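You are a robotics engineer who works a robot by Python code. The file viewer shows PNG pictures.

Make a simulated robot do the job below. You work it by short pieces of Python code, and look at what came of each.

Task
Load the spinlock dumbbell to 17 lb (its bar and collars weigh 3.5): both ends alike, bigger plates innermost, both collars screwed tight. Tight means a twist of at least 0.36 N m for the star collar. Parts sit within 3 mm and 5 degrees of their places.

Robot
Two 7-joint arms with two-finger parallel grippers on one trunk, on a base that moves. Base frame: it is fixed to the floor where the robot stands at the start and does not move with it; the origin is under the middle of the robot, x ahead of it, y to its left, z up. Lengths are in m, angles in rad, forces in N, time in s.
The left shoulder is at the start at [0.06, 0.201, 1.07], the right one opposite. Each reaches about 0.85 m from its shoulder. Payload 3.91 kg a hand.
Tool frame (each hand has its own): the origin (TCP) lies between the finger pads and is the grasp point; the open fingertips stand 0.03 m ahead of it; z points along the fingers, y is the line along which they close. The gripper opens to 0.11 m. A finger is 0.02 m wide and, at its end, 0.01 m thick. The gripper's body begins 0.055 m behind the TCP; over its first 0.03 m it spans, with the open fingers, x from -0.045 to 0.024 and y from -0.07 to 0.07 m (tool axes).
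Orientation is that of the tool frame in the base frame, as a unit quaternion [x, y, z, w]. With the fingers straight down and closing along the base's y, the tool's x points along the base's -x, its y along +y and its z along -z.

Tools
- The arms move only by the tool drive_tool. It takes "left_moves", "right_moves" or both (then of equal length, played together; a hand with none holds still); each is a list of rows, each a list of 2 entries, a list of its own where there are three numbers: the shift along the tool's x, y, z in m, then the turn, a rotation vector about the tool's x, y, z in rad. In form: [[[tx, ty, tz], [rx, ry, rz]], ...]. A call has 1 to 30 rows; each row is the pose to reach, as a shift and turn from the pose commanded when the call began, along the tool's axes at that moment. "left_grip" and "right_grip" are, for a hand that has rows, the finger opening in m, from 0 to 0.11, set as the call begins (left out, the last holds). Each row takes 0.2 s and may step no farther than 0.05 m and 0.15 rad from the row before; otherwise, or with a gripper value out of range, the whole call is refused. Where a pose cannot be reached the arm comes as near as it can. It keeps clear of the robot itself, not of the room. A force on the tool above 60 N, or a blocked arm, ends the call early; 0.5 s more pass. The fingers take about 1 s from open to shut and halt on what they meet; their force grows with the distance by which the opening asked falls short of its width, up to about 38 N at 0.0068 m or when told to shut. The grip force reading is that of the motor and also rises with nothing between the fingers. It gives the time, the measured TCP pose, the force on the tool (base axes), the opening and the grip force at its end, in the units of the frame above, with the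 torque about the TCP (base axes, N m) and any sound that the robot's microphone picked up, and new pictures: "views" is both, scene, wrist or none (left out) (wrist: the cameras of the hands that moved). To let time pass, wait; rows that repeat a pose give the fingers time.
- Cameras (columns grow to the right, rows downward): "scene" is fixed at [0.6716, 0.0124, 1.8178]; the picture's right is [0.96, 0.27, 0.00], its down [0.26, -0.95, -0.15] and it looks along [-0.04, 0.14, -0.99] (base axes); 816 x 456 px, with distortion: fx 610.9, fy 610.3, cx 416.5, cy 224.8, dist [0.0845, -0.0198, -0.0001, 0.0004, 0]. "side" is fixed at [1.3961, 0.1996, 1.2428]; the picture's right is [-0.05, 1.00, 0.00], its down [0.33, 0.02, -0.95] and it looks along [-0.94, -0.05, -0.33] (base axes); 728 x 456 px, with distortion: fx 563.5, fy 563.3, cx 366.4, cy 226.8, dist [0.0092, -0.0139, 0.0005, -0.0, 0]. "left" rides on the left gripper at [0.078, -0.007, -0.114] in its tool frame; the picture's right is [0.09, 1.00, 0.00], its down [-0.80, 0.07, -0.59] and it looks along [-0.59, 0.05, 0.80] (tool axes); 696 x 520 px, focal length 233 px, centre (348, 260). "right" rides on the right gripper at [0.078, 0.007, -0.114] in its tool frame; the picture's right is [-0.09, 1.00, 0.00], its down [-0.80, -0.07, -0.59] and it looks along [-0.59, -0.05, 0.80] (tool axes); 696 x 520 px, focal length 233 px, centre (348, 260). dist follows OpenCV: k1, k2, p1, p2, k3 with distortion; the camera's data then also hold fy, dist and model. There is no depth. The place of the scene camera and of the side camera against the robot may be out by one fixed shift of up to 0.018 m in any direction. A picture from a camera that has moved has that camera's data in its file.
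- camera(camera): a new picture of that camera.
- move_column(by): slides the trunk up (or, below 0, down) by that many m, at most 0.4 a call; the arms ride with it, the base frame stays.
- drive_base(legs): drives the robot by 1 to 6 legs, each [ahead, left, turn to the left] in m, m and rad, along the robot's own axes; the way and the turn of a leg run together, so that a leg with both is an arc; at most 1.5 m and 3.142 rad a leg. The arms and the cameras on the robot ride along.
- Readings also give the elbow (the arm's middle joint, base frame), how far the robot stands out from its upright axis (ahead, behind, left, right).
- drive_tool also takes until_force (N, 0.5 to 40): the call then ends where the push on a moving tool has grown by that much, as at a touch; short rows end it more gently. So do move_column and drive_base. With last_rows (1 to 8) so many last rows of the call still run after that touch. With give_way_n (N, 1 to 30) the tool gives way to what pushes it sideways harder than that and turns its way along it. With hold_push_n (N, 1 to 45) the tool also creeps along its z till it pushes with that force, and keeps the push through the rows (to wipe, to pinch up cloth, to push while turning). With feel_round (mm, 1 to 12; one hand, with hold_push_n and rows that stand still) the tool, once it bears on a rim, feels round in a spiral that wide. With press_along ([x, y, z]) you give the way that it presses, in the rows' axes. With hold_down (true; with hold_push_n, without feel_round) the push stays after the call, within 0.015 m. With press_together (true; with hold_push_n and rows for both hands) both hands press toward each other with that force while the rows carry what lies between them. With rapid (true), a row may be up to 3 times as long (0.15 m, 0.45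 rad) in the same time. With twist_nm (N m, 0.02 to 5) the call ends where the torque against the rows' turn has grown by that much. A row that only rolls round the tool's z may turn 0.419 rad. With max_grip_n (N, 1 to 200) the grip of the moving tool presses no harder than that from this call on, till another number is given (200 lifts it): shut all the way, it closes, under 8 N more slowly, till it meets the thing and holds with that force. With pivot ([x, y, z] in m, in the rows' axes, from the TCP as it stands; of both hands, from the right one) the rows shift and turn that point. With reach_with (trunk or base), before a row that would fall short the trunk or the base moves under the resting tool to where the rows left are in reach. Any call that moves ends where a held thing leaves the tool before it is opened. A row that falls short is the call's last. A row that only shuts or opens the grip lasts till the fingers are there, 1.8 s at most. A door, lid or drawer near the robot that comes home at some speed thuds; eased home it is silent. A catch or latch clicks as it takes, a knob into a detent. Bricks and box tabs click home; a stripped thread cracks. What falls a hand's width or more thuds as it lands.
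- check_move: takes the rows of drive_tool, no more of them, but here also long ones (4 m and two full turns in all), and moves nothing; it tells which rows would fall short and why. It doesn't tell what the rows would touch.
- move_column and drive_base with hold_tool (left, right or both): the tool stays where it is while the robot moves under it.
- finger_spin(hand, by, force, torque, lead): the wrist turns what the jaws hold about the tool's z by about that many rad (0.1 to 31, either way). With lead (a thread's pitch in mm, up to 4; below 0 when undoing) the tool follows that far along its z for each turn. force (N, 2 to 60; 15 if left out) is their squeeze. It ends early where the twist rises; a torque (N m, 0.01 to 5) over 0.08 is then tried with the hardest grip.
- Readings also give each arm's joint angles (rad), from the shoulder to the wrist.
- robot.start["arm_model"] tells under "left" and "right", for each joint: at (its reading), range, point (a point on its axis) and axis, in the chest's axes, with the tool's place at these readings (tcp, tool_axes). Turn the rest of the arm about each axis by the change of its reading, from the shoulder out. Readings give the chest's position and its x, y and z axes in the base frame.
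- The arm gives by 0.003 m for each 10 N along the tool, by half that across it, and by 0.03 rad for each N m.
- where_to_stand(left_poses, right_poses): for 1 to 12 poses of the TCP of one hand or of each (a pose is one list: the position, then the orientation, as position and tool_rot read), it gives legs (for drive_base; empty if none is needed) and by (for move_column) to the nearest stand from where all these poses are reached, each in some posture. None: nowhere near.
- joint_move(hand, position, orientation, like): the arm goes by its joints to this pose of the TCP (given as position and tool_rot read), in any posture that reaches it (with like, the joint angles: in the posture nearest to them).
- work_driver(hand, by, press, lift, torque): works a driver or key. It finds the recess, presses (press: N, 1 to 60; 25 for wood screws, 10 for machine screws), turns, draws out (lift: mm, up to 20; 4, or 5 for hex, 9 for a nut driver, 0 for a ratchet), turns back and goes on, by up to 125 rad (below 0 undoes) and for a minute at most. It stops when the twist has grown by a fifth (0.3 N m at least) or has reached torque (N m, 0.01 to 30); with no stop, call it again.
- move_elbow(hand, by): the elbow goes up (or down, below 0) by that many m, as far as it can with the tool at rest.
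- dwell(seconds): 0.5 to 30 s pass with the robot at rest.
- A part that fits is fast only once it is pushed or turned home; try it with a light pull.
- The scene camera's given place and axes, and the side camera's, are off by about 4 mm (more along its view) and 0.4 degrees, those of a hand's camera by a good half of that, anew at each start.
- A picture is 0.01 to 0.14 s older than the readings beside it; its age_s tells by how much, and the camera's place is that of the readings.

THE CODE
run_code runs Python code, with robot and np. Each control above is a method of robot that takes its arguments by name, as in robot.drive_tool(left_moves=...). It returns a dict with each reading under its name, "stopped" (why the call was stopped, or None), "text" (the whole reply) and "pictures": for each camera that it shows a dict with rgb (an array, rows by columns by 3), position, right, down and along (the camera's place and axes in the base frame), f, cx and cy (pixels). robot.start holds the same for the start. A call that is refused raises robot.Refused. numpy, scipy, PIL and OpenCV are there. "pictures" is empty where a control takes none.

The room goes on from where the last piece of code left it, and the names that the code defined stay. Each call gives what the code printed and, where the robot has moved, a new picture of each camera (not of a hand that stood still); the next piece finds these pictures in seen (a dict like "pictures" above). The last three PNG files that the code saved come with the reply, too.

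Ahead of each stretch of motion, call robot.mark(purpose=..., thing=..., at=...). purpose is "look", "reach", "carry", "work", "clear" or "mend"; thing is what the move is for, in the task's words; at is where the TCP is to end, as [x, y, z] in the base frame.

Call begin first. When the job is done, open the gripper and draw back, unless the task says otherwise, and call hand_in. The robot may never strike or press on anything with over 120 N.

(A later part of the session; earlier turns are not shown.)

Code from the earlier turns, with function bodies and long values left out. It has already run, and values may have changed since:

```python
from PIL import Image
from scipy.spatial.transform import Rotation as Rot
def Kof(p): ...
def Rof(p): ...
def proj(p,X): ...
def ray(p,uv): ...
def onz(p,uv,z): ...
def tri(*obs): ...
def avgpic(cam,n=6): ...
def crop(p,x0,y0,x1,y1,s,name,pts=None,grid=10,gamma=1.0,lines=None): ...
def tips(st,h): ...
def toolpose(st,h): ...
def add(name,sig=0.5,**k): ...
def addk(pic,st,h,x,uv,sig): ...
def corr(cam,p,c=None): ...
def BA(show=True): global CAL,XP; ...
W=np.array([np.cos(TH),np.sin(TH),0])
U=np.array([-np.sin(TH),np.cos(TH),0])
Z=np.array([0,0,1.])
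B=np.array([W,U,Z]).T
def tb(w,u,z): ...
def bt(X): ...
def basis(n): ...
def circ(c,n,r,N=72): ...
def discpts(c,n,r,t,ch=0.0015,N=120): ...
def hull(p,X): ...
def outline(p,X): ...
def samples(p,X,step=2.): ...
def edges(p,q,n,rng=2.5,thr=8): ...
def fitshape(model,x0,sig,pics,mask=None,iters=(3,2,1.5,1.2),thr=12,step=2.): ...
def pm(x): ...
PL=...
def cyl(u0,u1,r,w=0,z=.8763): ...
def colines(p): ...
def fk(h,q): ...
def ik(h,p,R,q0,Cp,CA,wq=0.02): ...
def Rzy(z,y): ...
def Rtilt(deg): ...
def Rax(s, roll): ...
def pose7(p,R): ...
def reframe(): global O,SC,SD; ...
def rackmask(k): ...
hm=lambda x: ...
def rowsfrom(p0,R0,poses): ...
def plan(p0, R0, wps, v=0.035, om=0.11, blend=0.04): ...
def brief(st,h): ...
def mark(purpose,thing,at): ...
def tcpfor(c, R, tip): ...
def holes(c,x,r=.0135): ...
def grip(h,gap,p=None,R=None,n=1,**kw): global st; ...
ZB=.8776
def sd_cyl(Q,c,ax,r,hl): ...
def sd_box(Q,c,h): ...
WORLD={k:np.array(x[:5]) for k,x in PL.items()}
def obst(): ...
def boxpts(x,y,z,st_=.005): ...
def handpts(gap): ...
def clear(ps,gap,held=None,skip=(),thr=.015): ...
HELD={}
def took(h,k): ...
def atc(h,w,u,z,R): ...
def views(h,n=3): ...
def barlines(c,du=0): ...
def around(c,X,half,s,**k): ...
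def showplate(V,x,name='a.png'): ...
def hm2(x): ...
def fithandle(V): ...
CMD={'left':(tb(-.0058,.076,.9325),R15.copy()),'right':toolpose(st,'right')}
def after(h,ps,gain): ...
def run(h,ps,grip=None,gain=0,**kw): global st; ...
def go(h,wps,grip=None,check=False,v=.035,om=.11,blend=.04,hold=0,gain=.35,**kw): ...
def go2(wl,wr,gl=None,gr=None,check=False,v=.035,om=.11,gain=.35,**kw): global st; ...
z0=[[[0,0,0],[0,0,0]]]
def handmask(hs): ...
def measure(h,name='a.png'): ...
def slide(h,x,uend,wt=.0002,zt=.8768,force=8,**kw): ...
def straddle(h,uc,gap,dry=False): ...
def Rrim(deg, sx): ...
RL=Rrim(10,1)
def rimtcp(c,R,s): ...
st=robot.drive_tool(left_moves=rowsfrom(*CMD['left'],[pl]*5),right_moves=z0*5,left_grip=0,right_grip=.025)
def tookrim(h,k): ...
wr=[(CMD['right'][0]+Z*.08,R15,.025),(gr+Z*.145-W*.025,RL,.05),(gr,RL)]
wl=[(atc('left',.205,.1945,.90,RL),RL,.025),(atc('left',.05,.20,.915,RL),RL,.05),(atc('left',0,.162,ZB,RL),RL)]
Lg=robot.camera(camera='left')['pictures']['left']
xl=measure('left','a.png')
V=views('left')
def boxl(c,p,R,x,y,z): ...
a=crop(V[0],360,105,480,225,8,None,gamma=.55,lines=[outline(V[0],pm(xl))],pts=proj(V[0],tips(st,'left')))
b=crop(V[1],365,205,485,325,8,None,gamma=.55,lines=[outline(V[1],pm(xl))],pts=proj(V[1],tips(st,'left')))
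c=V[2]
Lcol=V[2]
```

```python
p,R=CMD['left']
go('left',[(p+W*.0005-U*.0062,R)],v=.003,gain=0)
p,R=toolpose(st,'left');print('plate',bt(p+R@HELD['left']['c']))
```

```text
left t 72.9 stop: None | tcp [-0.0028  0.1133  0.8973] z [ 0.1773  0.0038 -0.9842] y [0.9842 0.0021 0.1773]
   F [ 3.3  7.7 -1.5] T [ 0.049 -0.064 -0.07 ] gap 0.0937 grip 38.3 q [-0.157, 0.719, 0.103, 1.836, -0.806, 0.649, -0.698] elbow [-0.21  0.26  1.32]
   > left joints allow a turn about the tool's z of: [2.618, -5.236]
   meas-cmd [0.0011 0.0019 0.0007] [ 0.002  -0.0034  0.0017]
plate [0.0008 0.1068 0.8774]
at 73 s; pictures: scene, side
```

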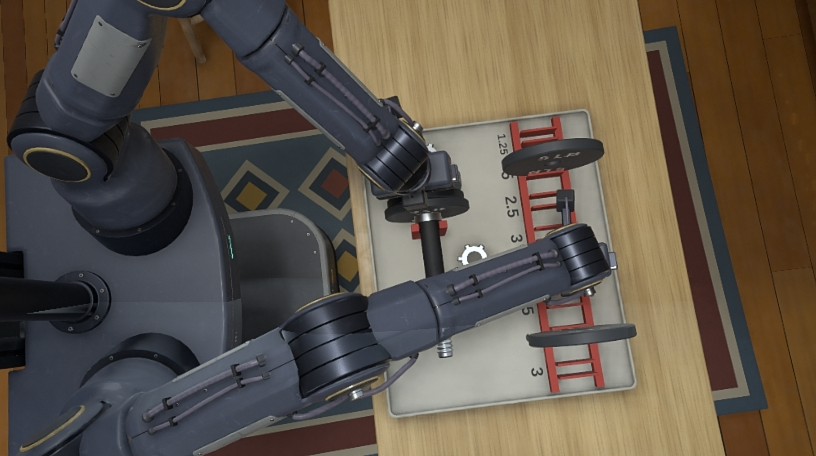

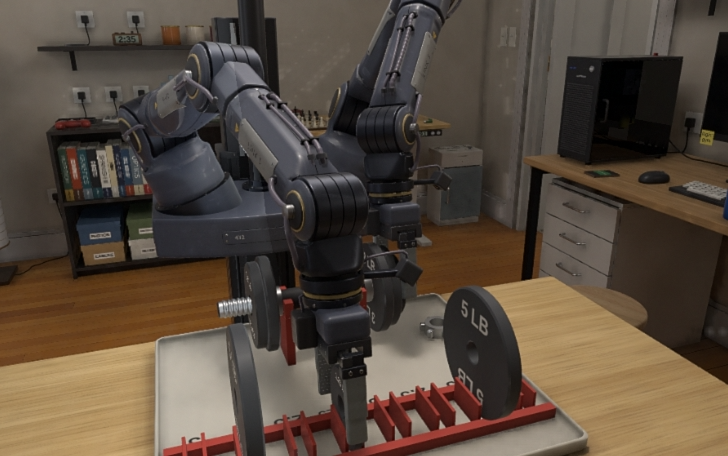

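```python
Rc=corr('right',avgpic('right',2))
mark('clear','1.25 lb plate',toolpose(st,'left')[0])
st=robot.drive_tool(left_moves=z0,right_moves=z0,left_grip=.11,right_grip=0);brief(st,'left');brief(st,'right')
WORLD['1.25a']=np.array([0,.1068,ZB-.001,.047,.0113])
tookrim('right','1.25b')
zc=XP['col1'][2]
L=[bt(onz(Lcol,uv,zc)) for uv in((323,185),(374.5,180.3),(335.5,159.8),(362,157.8),(337,203.5),(361.5,202.3))]
c0=np.mean(L,0);print(c0,[round(np.degrees(np.arctan2(*(l-c0)[[1,0]]))%60,1) for l in L])
def colmodel(c,ax,e1,H=.018):
    # c: centre of the outer(top) face; ax points from the bottom to the top face
    e2=np.cross(ax,e1);o=[circ(c,ax,.0128),circ(c,ax,.0205),circ(c-ax*H,ax,.0205)]
    for k in range(6):
        a=k*np.pi/3;r=e1*np.cos(a)+e2*np.sin(a);t=np.cross(ax,r)
        o.append(np.array([c+r*x+t*y-ax*z for x,y,z in((.0205,-.004,0),(.028,-.004,0),(.028,-.004,H),(.028,.004,H),(.028,.004,0),(.028,-.004,0),(.028,.004,0),(.0205,.004,0))]))
    return o
def hd(a): a=np.radians(a);return W*np.cos(a)+U*np.sin(a)
a=crop(Rc,65,130,205,240,7,None,lines=[proj(Rc,l) for l in colmodel(XP['col2'],Z,hd(-7.7))])
c=corr('left',Lg);b=crop(c,0,175,140,285,7,None,lines=[proj(c,l) for l in colmodel(XP['col1'],Z,hd(7))])
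Image.fromarray(np.hstack([a,b])).save('a.png')
```

```text
left t 75.0 stop: None | tcp [-0.0023  0.1131  0.8975] z [ 0.1729  0.0032 -0.9849] y [0.9849 0.0021 0.1729]
   F [ 0.1 -0.8  0.3] T [-0.013 -0.005  0.   ] gap 0.1102 grip 0.1 q [-0.152, 0.719, 0.106, 1.831, -0.799, 0.656, -0.709] elbow [-0.21  0.26  1.32]
   > left_mean force: [0.13, 0.33, -0.97]
   > right_mean force: [1.94, 0.54, 0.93]
   > left joints allow a turn about the tool's z of: [2.443, -5.236]
   > right joints allow a turn about the tool's z of: [1.222, -5.061]
right t 75.0 stop: None | tcp [ 0.2016 -0.0338  0.8587] z [ 0.1729 -0.0048 -0.9849] y [ 0.9849 -0.0072  0.173 ]
   F [ 2.  -0.7  0.2] T [-0.053  0.054  0.01 ] gap 0.0934 grip 38.1 q [-0.396, 1.401, -0.468, 0.654, 0.082, 1.047, 1.831] elbow [-0.12 -0.1   1.17]
   > left_mean force: [0.13, 0.33, -0.97]
   > right_mean force: [1.94, 0.54, 0.93]
   > left joints allow a turn about the tool's z of: [2.443, -5.236]
   > right joints allow a turn about the tool's z of: [1.222, -5.061]
in hand [ 0.0073 -0.0005  0.0219]
[0.0119 0.1819 0.8063] [np.float64(7.6), np.float64(6.2), np.float64(5.9), np.float64(6.5), np.float64(4.4), np.float64(6.5)]
at 75 s; pictures: scene, right, left, side, a.png
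```

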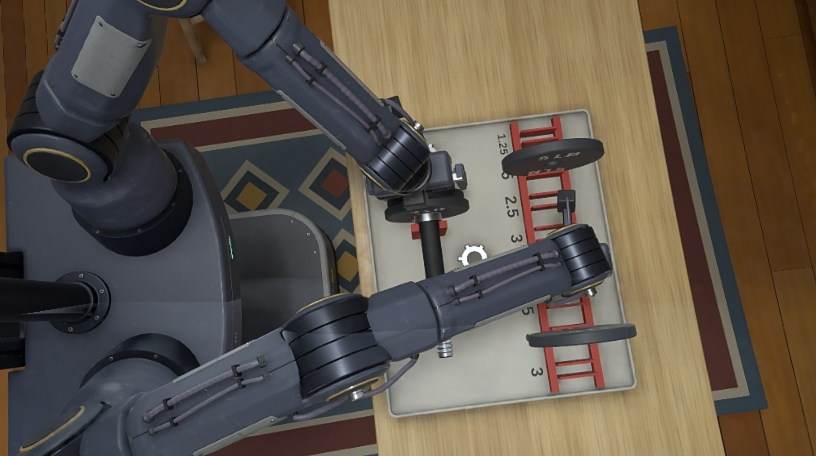

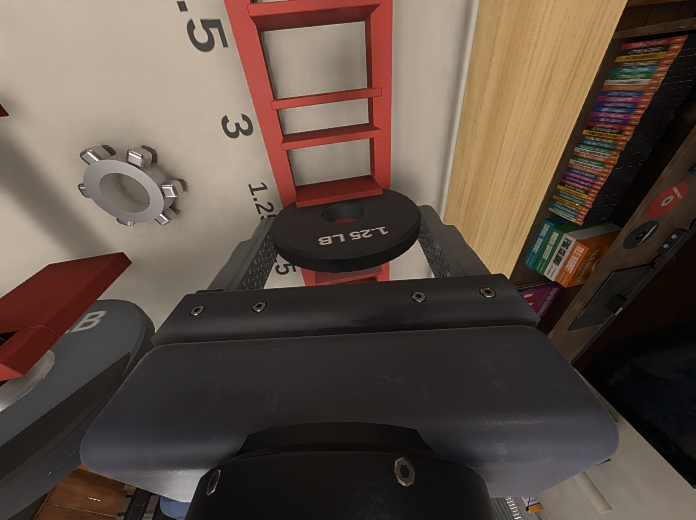

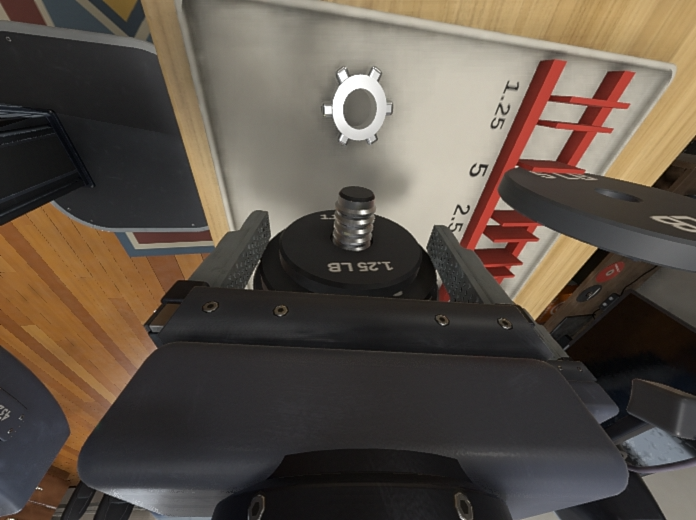

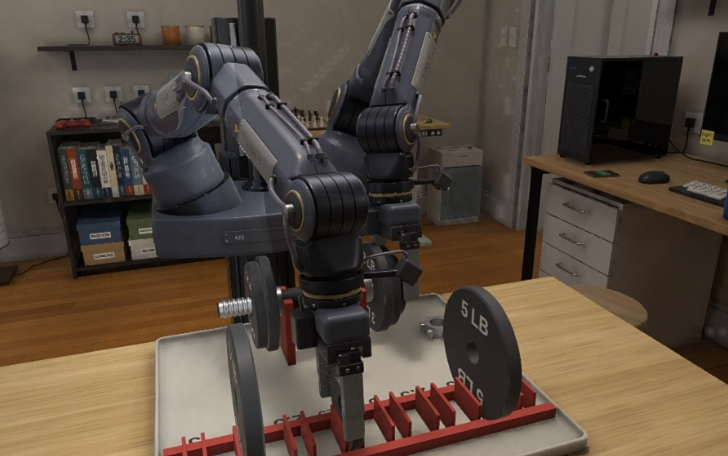

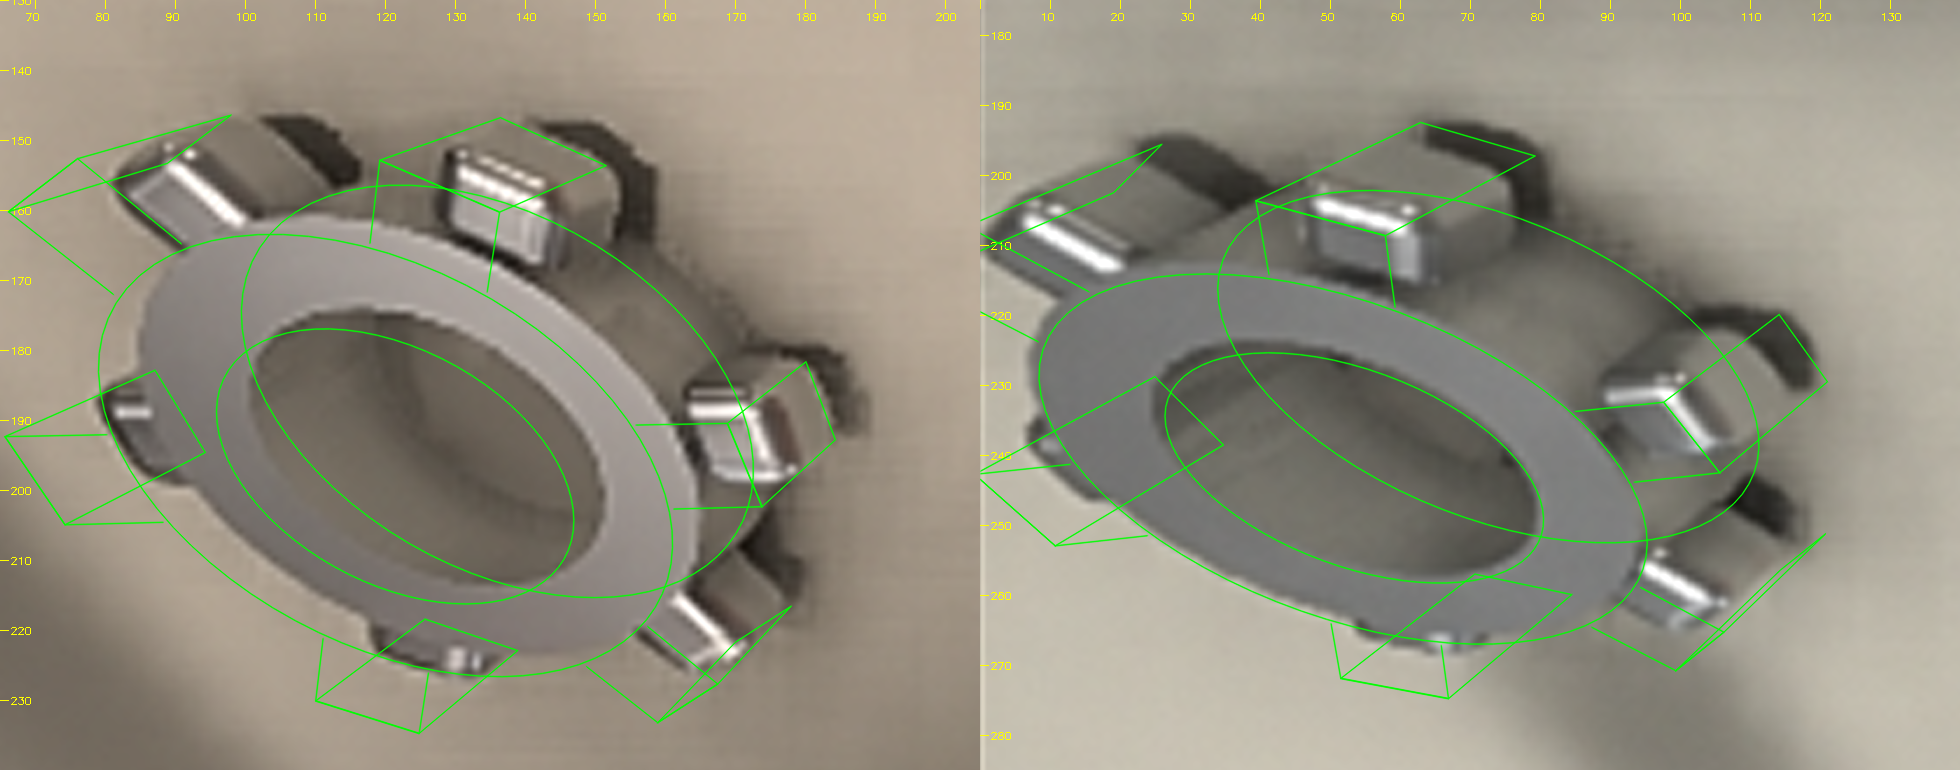

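```python
def Rcol(yaw,tilt): # y along heading yaw; tilt>0: back of the hand leans to the tool's +x
    return Rzy(-Z,hd(yaw))@Rot.from_rotvec([0,-np.radians(tilt),0]).as_matrix()
def coltcp(c,R,ztip=.793):
    a=np.array([c[0],c[1],.798]);z=R[:,2];tip=a+z*(ztip-.798)/z[2];return tip-.03*z
RC1=Rcol(6.3,12);print(B.T@RC1)
gl=coltcp(tb(.012,.1818,0),RC1);print(bt(gl))
wl=[(CMD['left'][0]+U*.083-Z*.003,Rcol(3,6),.03),(gl,RC1)]
wr=[(atc('right',.205,-.0266,.90,RL),RL,.025),(atc('right',.08,-.035,1.02,RL),RL,.06),(atc('right',0,-.175,1.02,RL),RL,.05),(atc('right',-.0005,-.162,ZB,RL),RL)]
PS=go2(wl,wr,check=True,v=.03)
clear(PS['left'],.11);clear(PS['right'],.094,HELD['right']['pts'])
print([round(float(np.linalg.norm(a[0]-b[0])),2) for a,b in zip(PS['left'],PS['right'])])
from scipy.spatial import cKDTree
def handdist(PS,gl=.11,gr=.11):
    A=np.vstack(list(handpts(gl).values()));Bq=np.vstack(list(handpts(gr).values()))
    print('hands',[round(float(cKDTree(a[0]+A@a[1].T).query(b[0]+Bq@b[1].T)[0].min()),3) for a,b in zip(PS['left'],PS['right'])])
handdist(PS)
```

```text
[[-0.1073  0.994   0.0228]
 [ 0.9722  0.1097 -0.2067]
 [-0.2079  0.     -0.9781]]
[0.0114 0.1869 0.8223]
20 every row is in reach
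clearances {('finger', '2.5a'): (0.001, 0.0), ('finger', '1.25a'): (0.0073, 1.0), ('body', '3a'): (0.0104, 0.0), ('finger', 'table'): (0.0029, 19.0), ('body', 'bar'): (0.0074, 18.5)}
clearances {('finger', 'rack'): (0.0033, 0.0), ('held', 'table'): (0.0108, 0.0), ('held', 'rack'): (-0.022, 0.5), ('held', 'bar'): (0.0105, 19.0)}
[0.25, 0.26, 0.26, 0.26, 0.25, 0.25, 0.26, 0.27, 0.28, 0.31, 0.33, 0.36, 0.38, 0.4, 0.4, 0.39, 0.38, 0.37, 0.37, 0.36]
hands [0.103, 0.107, 0.115, 0.112, 0.106, 0.099, 0.092, 0.092, 0.105, 0.13, 0.162, 0.194, 0.223, 0.246, 0.251, 0.246, 0.241, 0.238, 0.236, 0.236]
at 75 s; pictures: scene, side
```

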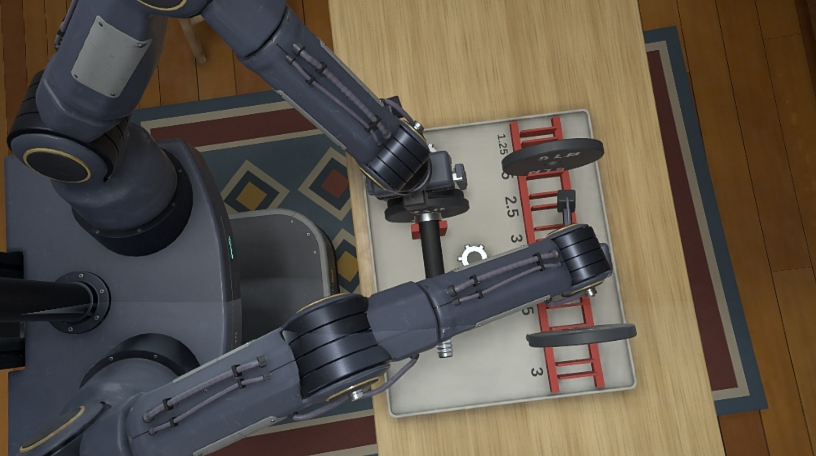

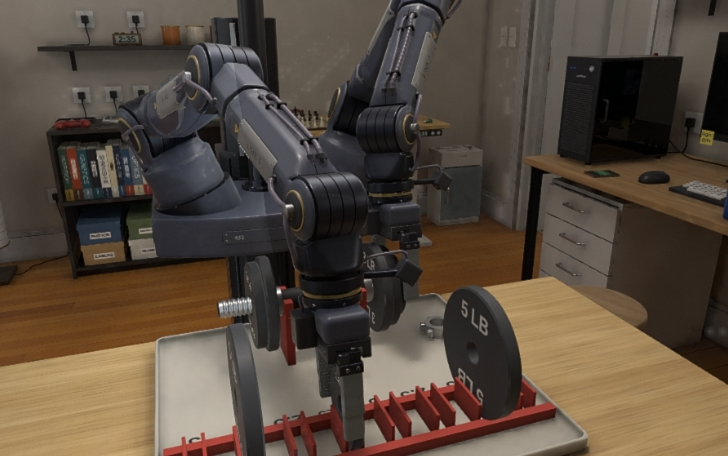

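```python
mark('carry','1.25 lb plate (right hand); left hand reaches a star collar',wr[-1][0])
go2(wl,wr,v=.03)
xr=measure('right','d.png')
V=views('right')
a=crop(V[0],390,320,510,410,6,None,gamma=.55,lines=[outline(V[0],pm(xr))],pts=proj(V[0],tips(st,'right')))
b=crop(V[1],160,265,280,355,6,None,gamma=.55,lines=[outline(V[1],pm(xr))],pts=proj(V[1],tips(st,'right')))
c=V[2]
d=crop(c,230,110,470,290,3,None,gamma=.55,lines=[outline(c,pm(xr))]+holes(c,xr)+barlines(c)[4:]+[outline(c,pm(np.r_[WORLD[k],0])) for k in('2.5b','3b')])
c=corr('left',avgpic('left',2))
e=crop(c,260,160,440,295,4,None,lines=[proj(c,l) for l in colmodel(XP['col1'],Z,hd(6.3))[:2]],pts=proj(c,tips(st,'left')))
Image.fromarray(np.vstack([np.hstack([a,b]),np.hstack([d,e])])).save('a.png')
```

```text
left t 79.6 stop: None | tcp [0.0116 0.1868 0.8226] z [ 0.025  -0.2053 -0.9784] y [0.9938 0.1112 0.0021]
   F [ 0.6 -0.9 -0.7] T [0.017 0.015 0.01 ] gap 0.1102 grip 0.1 q [0.267, 0.874, 0.237, 1.677, -0.559, 0.637, -1.122] elbow [-0.18  0.34  1.25]
   > left joints allow a turn about the tool's z of: [2.269, -5.411]
   > right joints allow a turn about the tool's z of: [2.269, -5.585]
   meas-cmd [ 0.0002 -0.0001  0.0003] [ 0.0014 -0.0019  0.0015]
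right t 79.6 stop: None | tcp [-0.0063 -0.1691  0.8993] z [ 0.1702 -0.0043 -0.9854] y [ 0.9854 -0.0072  0.1703]
   F [-0.4 -0.5 -5.6] T [-0.042  0.028 -0.02 ] gap 0.0934 grip 37.6 q [-0.531, 0.726, -0.56, 1.869, -0.016, 0.487, 1.674] elbow [-0.24 -0.18  1.34]
   > left joints allow a turn about the tool's z of: [2.269, -5.411]
   > right joints allow a turn about the tool's z of: [2.269, -5.585]
   meas-cmd [-0.002   0.0001  0.0001] [-0.003   0.0035 -0.0079]
right reading [-0.0025 -0.162   0.8777] seen [-0.0028 -0.1624  0.8789  0.047   0.0113  0.0037] diff [-0.0003 -0.0004  0.0012] 0.15 [0, 50]
at 80 s; pictures: scene, right, left, side, a.png
```

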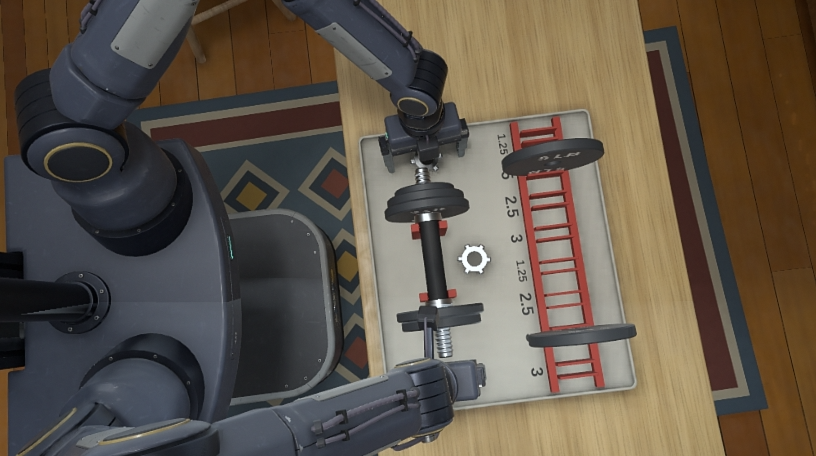

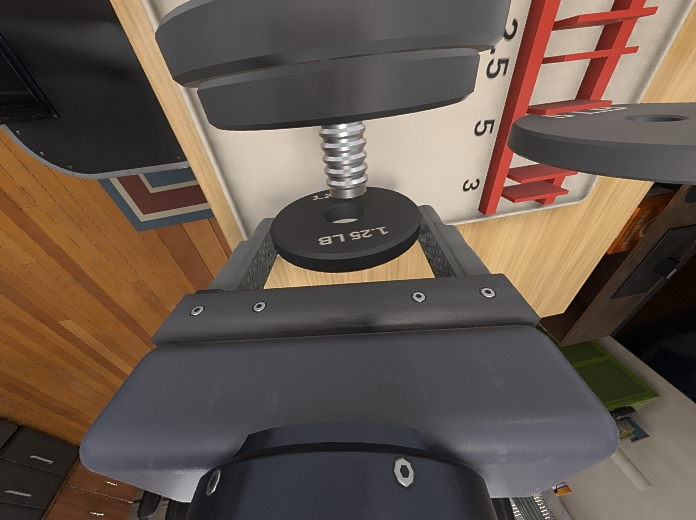

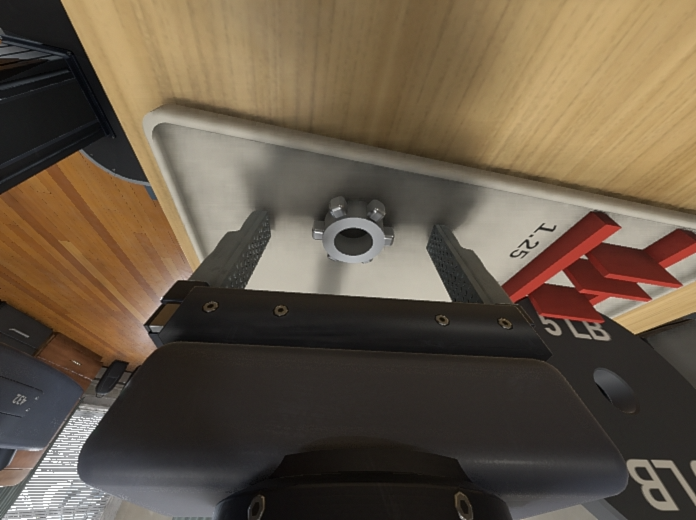

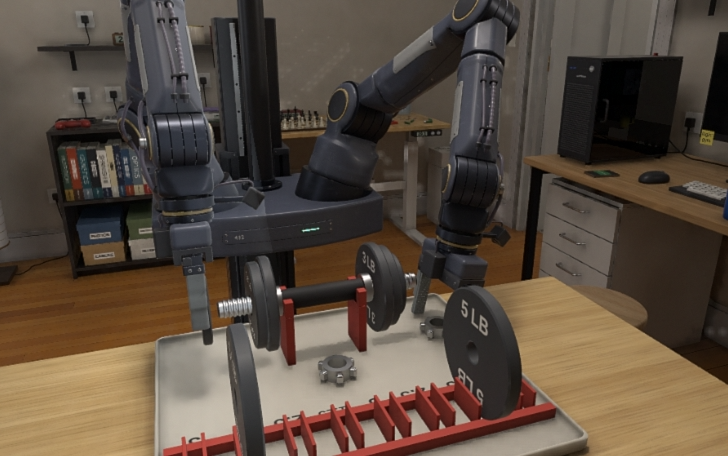

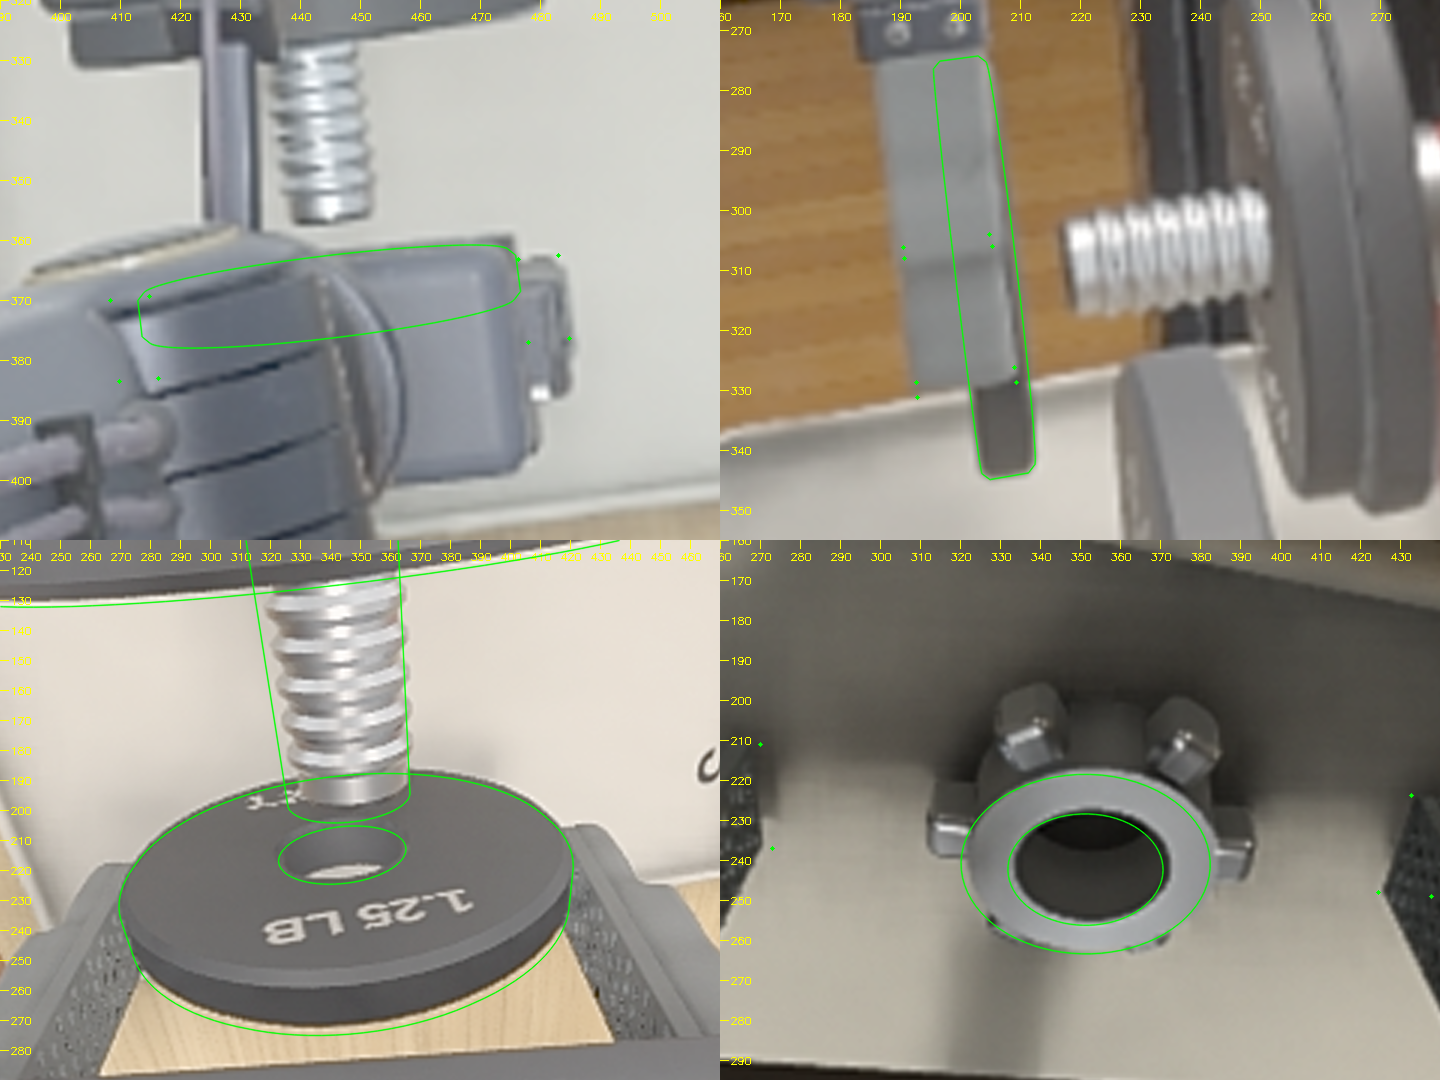

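```python
xr[2]=.8785
slide('right',xr,.1045,wt=.0003,zt=.8770,force=9)
```

```text
right t 82.9 stop: None | tcp [-0.0022 -0.1142  0.8987] z [ 0.1669 -0.0062 -0.986 ] y [ 0.986  -0.0043  0.1669]
   F [-0.6 -7.3 -3.3] T [-0.076 -0.001  0.11 ] gap 0.0934 grip 38.1 q [-0.649, 0.808, -0.56, 1.817, 0.019, 0.515, 1.785] elbow [-0.23 -0.14  1.34]
   > right joints allow a turn about the tool's z of: [2.094, -5.76]
   meas-cmd [-0.0003 -0.0029  0.001 ] [-0.0044  0.0056 -0.0025]
plate [ 0.0015 -0.1071  0.8771]
at 83 s; pictures: scene, right, side
```

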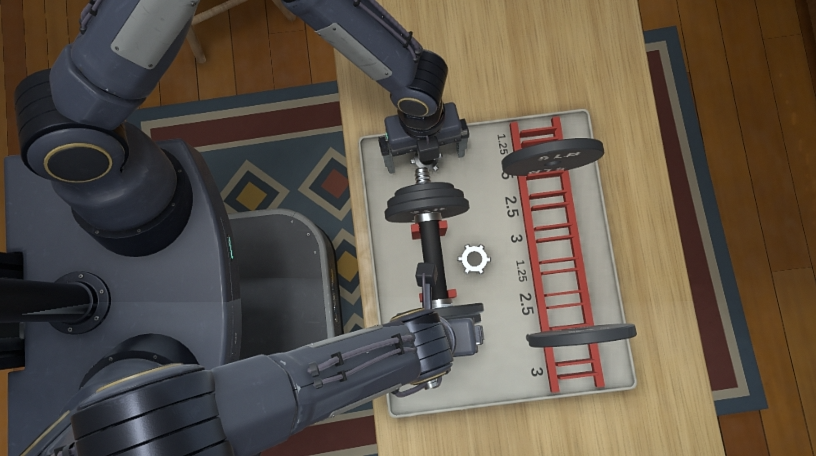

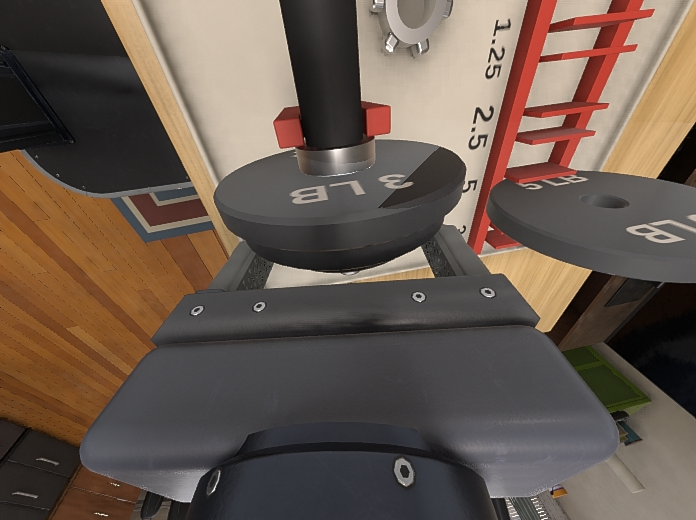

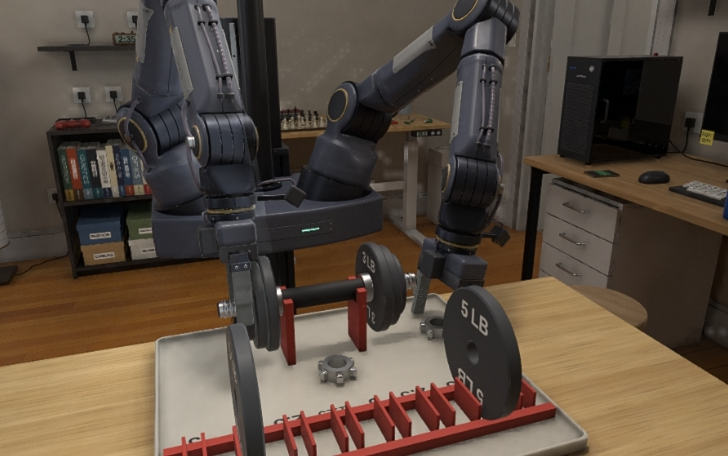

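```python
mark('clear','1.25 lb plate',toolpose(st,'right')[0])
pl=(CMD['left'][0]+W*.0012,CMD['left'][1])
st=robot.drive_tool(left_moves=rowsfrom(*CMD['left'],[pl]*5),right_moves=z0*5,left_grip=0,right_grip=.11);CMD['left']=pl;brief(st,'left');brief(st,'right')
WORLD['1.25b']=np.array([0,-.1068,ZB-.001,.047,.0113])
for yaw in (-7.7,52.3,112.3,172.3):
    for tilt in (-15,-10,0,10,15):
        R=Rcol(yaw,tilt);g=coltcp(tb(.0697,.0014,0),R);print(yaw,tilt,end=' ');clear([(g,R)],.08,thr=.02)
crop(robot.camera(camera='left')['pictures']['left'],260,160,440,295,6,'a.png',gamma=.7)
```

```text
an force: [-0.55, 0.77, 1.02]
   > right_mean force: [-0.33, -0.32, 0.01]
   > left joints allow a turn about the tool's z of: [2.269, -5.411]
   > right joints allow a turn about the tool's z of: [2.094, -5.585]
-7.7 -15 clearances {('finger', 'col2'): (0.012, 0.0), ('finger', 'bar'): (-0.0062, 0.0), ('finger', 'post'): (0.0192, 0.0), ('finger', 'table'): (0.0024, 0.0), ('body', '3b'): (0.0003, 0.0), ('body', '2.5b'): (0.0145, 0.0), ('body', 'bar'): (-0.0089, 0.0), ('body', 'shoulder'): (0.0175, 0.0), ('body', 'post'): (0.0057, 0.0), ('wrist', '3b'): (0.0062, 0.0)}
-7.7 -10 clearances {('finger', 'col2'): (0.012, 0.0), ('finger', 'bar'): (-0.0052, 0.0), ('finger', 'table'): (0.0033, 0.0), ('body', '3b'): (0.0099, 0.0), ('body', 'bar'): (-0.0073, 0.0), ('body', 'post'): (0.0136, 0.0), ('cam', '3a'): (0.0166, 0.0), ('wrist', '3b'): (0.0174, 0.0)}
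-7.7 0 clearances {('finger', 'col2'): (0.012, 0.0), ('finger', 'bar'): (-0.0034, 0.0), ('finger', 'table'): (0.005, 0.0), ('body', 'bar'): (-0.006, 0.0), ('body', 'post'): (0.014, 0.0), ('cam', '3a'): (0.0068, 0.0), ('cam', '2.5a'): (0.0147, 0.0)}
-7.7 10 clearances {('finger', 'col2'): (0.012, 0.0), ('finger', 'bar'): (-0.0015, 0.0), ('finger', 'post'): (0.0108, 0.0), ('finger', 'table'): (0.0033, 0.0), ('body', '3a'): (0.0175, 0.0), ('body', 'bar'): (-0.0036, 0.0), ('body', 'shoulder'): (0.0108, 0.0), ('body', 'post'): (-0.0008, 0.0), ('cam', '3a'): (0.0068, 0.0), ('cam', '2.5a'): (0.0066, 0.0), ('cam', '1.25a'): (0.0194, 0.0), ('wrist', '3a'): (0.0176, 0.0)}
-7.7 15 clearances {('finger', 'col2'): (0.012, 0.0), ('finger', 'bar'): (-0.0006, 0.0), ('finger', 'shoulder'): (0.0164, 0.0), ('finger', 'post'): (0.0034, 0.0), ('finger', 'table'): (0.0024, 0.0), ('body', '3a'): (0.0071, 0.0), ('body', 'bar'): (-0.0025, 0.0), ('body', 'shoulder'): (0.0031, 0.0), ('body', 'post'): (-0.0056, 0.0), ('cam', '5a'): (0.0154, 0.0), ('cam', '3a'): (0.0161, 0.0), ('cam', '2.5a'): (0.0041, 0.0), ('cam', '1.25a'): (0.0163, 0.0), ('wrist', '3a'): (0.0071, 0.0)}
52.3 -15 clearances {('finger', '3b'): (0.0075, 0.0), ('finger', 'col2'): (0.012, 0.0), ('finger', 'post'): (0.0093, 0.0), ('finger', 'table'): (0.0024, 0.0), ('body', '3b'): (0.0035, 0.0), ('body', '2.5b'): (0.0178, 0.0), ('body', 'bar'): (0.0174, 0.0), ('body', 'post'): (0.0059, 0.0), ('cam', '3a'): (0.0152, 0.0)}
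52.3 -10 clearances {('finger', '3b'): (0.012, 0.0), ('finger', 'col2'): (0.012, 0.0), ('finger', 'post'): (0.0076, 0.0), ('finger', 'table'): (0.0033, 0.0), ('body', '3b'): (0.0037, 0.0), ('body', '2.5b'): (0.019, 0.0), ('body', 'bar'): (0.0117, 0.0), ('body', 'post'): (0.006, 0.0), ('cam', '3a'): (0.0032, 0.0), ('cam', '2.5a'): (0.0171, 0.0)}
52.3 0 clearances {('finger', 'col2'): (0.012, 0.0), ('finger', 'bar'): (0.0104, 0.0), ('finger', 'post'): (0.0073, 0.0), ('finger', 'table'): (0.005, 0.0), ('body', '3b'): (0.0133, 0.0), ('body', 'bar'): (0.0002, 0.0), ('body', 'post'): (0.0067, 0.0), ('cam', '3a'): (-0.0066, 0.0), ('cam', '2.5a'): (-0.0002, 0.0), ('cam', '1.25a'): (0.0146, 0.0)}
52.3 10 clearances {('finger', '3a'): (0.0196, 0.0), ('finger', 'col2'): (0.012, 0.0), ('finger', 'bar'): (-0.001, 0.0), ('finger', 'post'): (0.0068, 0.0), ('finger', 'table'): (0.0033, 0.0), ('body', '3a'): (0.0076, 0.0), ('body', 'bar'): (-0.0104, 0.0), ('body', 'post'): (0.0064, 0.0), ('cam', '3a'): (-0.0068, 0.0), ('cam', '2.5a'): (-0.0071, 0.0), ('cam', '1.25a'): (0.0009, 0.0), ('cam', 'bar'): (0.018, 0.0), ('cam', 'shoulder'): (0.0131, 0.0)}
52.3 15 clearances {('finger', '3a'): (0.0122, 0.0), ('finger', 'col2'): (0.012, 0.0), ('finger', 'bar'): (-0.0067, 0.0), ('finger', 'post'): (0.0073, 0.0), ('finger', 'table'): (0.0024, 0.0), ('body', '3a'): (-0.0003, 0.0), ('body', '2.5a'): (0.0112, 0.0), ('body', 'bar'): (-0.0127, 0.0), ('body', 'post'): (0.0061, 0.0), ('cam', '3a'): (-0.007, 0.0), ('cam', '2.5a'): (-0.0072, 0.0), ('cam', '1.25a'): (-0.005, 0.0), ('cam', 'bar'): (0.01, 0.0), ('cam', 'shoulder'): (0.0064, 0.0), ('cam', 'post'): (0.0141, 0.0), ('wrist', '3a'): (0.0121, 0.0)}
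112.3 -15 clearances {('finger', '3a'): (0.0104, 0.0), ('finger', 'col2'): (0.012, 0.0), ('finger', 'post'): (0.0127, 0.0), ('finger', 'table'): (0.0024, 0.0), ('body', '3a'): (0.0094, 0.0), ('body', 'post'): (0.0174, 0.0)}
112.3 -10 clearances {('finger', '3a'): (0.0106, 0.0), ('finger', 'col2'): (0.012, 0.0), ('finger', 'post'): (0.013, 0.0), ('finger', 'table'): (0.0033, 0.0), ('body', '3a'): (0.0094, 0.0), ('body', 'post'): (0.0107, 0.0), ('cam', '3b'): (0.0187, 0.0)}
112.3 0 clearances {('finger', '3a'): (0.0138, 0.0), ('finger', 'col2'): (0.012, 0.0), ('finger', 'shoulder'): (0.0199, 0.0), ('finger', 'post'): (0.009, 0.0), ('finger', 'table'): (0.005, 0.0), ('body', '3a'): (0.0093, 0.0), ('body', '3b'): (0.0118, 0.0), ('body', 'bar'): (0.0105, 0.0), ('body', 'shoulder'): (0.0151, 0.0), ('body', 'post'): (0.001, 0.0), ('cam', '3b'): (0.0096, 0.0)}
112.3 10 clearances {('finger', '3a'): (0.0184, 0.0), ('finger', '3b'): (0.0108, 0.0), ('finger', 'col2'): (0.012, 0.0), ('finger', 'bar'): (0.0086, 0.0), ('finger', 'shoulder'): (0.0163, 0.0), ('finger', 'post'): (0.001, 0.0), ('finger', 'table'): (0.0033, 0.0), ('body', '3a'): (0.0137, 0.0), ('body', '3b'): (0.0029, 0.0), ('body', '2.5b'): (0.0176, 0.0), ('body', 'bar'): (-0.0029, 0.0), ('body', 'shoulder'): (0.0153, 0.0), ('body', 'post'): (0.0002, 0.0), ('cam', '3b'): (0.0007, 0.0), ('cam', '2.5b'): (0.0148, 0.0), ('cam', 'bar'): (0.0197, 0.0), ('cam', 'shoulder'): (0.0149, 0.0)}
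112.3 15 clearances {('finger', '3a'): (0.0196, 0.0), ('finger', '3b'): (0.0079, 0.0), ('finger', 'col2'): (0.012, 0.0), ('finger', 'bar'): (0.0013, 0.0), ('finger', 'shoulder'): (0.0162, 0.0), ('finger', 'post'): (0.0011, 0.0), ('finger', 'table'): (0.0024, 0.0), ('body', '3a'): (0.0165, 0.0), ('body', '3b'): (-0.0013, 0.0), ('body', '2.5b'): (0.0128, 0.0), ('body', 'bar'): (-0.0098, 0.0), ('body', 'shoulder'): (0.0154, 0.0), ('body', 'post'): (0.0006, 0.0), ('cam', '3b'): (-0.0032, 0.0), ('cam', '2.5b'): (0.0109, 0.0), ('cam', 'bar'): (0.0138, 0.0), ('cam', 'shoulder'): (0.0088, 0.0), ('cam', 'post'): (0.0136, 0.0)}
172.3 -15 clearances {('finger', 'col2'): (0.012, 0.0), ('finger', 'bar'): (-0.0006, 0.0), ('finger', 'shoulder'): (0.0164, 0.0), ('finger', 'post'): (0.0034, 0.0), ('finger', 'table'): (0.0024, 0.0), ('body', '3a'): (-0.001, 0.0), ('body', '2.5a'): (0.0128, 0.0), ('body', 'bar'): (-0.0025, 0.0), ('body', 'shoulder'): (0.0031, 0.0), ('body', 'post'): (-0.0056, 0.0), ('cam', '3b'): (0.0169, 0.0), ('wrist', '3a'): (0.0071, 0.0)}
172.3 -10 clearances {('finger', 'col2'): (0.012, 0.0), ('finger', 'bar'): (-0.0015, 0.0), ('finger', 'post'): (0.0108, 0.0), ('finger', 'table'): (0.0033, 0.0), ('body', '3a'): (0.0057, 0.0), ('body', 'bar'): (-0.0036, 0.0), ('body', 'shoulder'): (0.0108, 0.0), ('body', 'post'): (-0.0008, 0.0), ('cam', '3b'): (0.0079, 0.0), ('cam', '2.5b'): (0.0172, 0.0), ('wrist', '3a'): (0.0176, 0.0)}
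172.3 0 clearances {('finger', 'col2'): (0.012, 0.0), ('finger', 'bar'): (-0.0034, 0.0), ('finger', 'table'): (0.005, 0.0), ('body', 'bar'): (-0.006, 0.0), ('body', 'post'): (0.014, 0.0), ('cam', '3b'): (-0.0052, 0.0), ('cam', '2.5b'): (-0.0013, 0.0), ('cam', '1.25b'): (0.0107, 0.0)}
172.3 10 clearances {('finger', 'col2'): (0.012, 0.0), ('finger', 'bar'): (-0.0052, 0.0), ('finger', 'table'): (0.0033, 0.0), ('body', 'bar'): (-0.0073, 0.0), ('body', 'post'): (0.0136, 0.0), ('cam', '3b'): (-0.003, 0.0), ('cam', '2.5b'): (-0.0071, 0.0), ('cam', '1.25b'): (-0.0011, 0.0), ('wrist', '3b'): (0.0174, 0.0)}
172.3 15 clearances {('finger', 'col2'): (0.012, 0.0), ('finger', 'bar'): (-0.0062, 0.0), ('finger', 'post'): (0.0192, 0.0), ('finger', 'table'): (0.0024, 0.0), ('body', '3b'): (0.0188, 0.0), ('body', 'bar'): (-0.0089, 0.0), ('body', 'shoulder'): (0.0175, 0.0), ('body', 'post'): (0.0057, 0.0), ('cam', '3b'): (-0.002, 0.0), ('cam', '2.5b'): (-0.0068, 0.0), ('cam', '1.25b'): (-0.003, 0.0), ('cam', 'bar'): (0.0181, 0.0), ('wrist', '3b'): (0.0062, 0.0)}
at 85 s; pictures: scene, right, left, side, a.png
```

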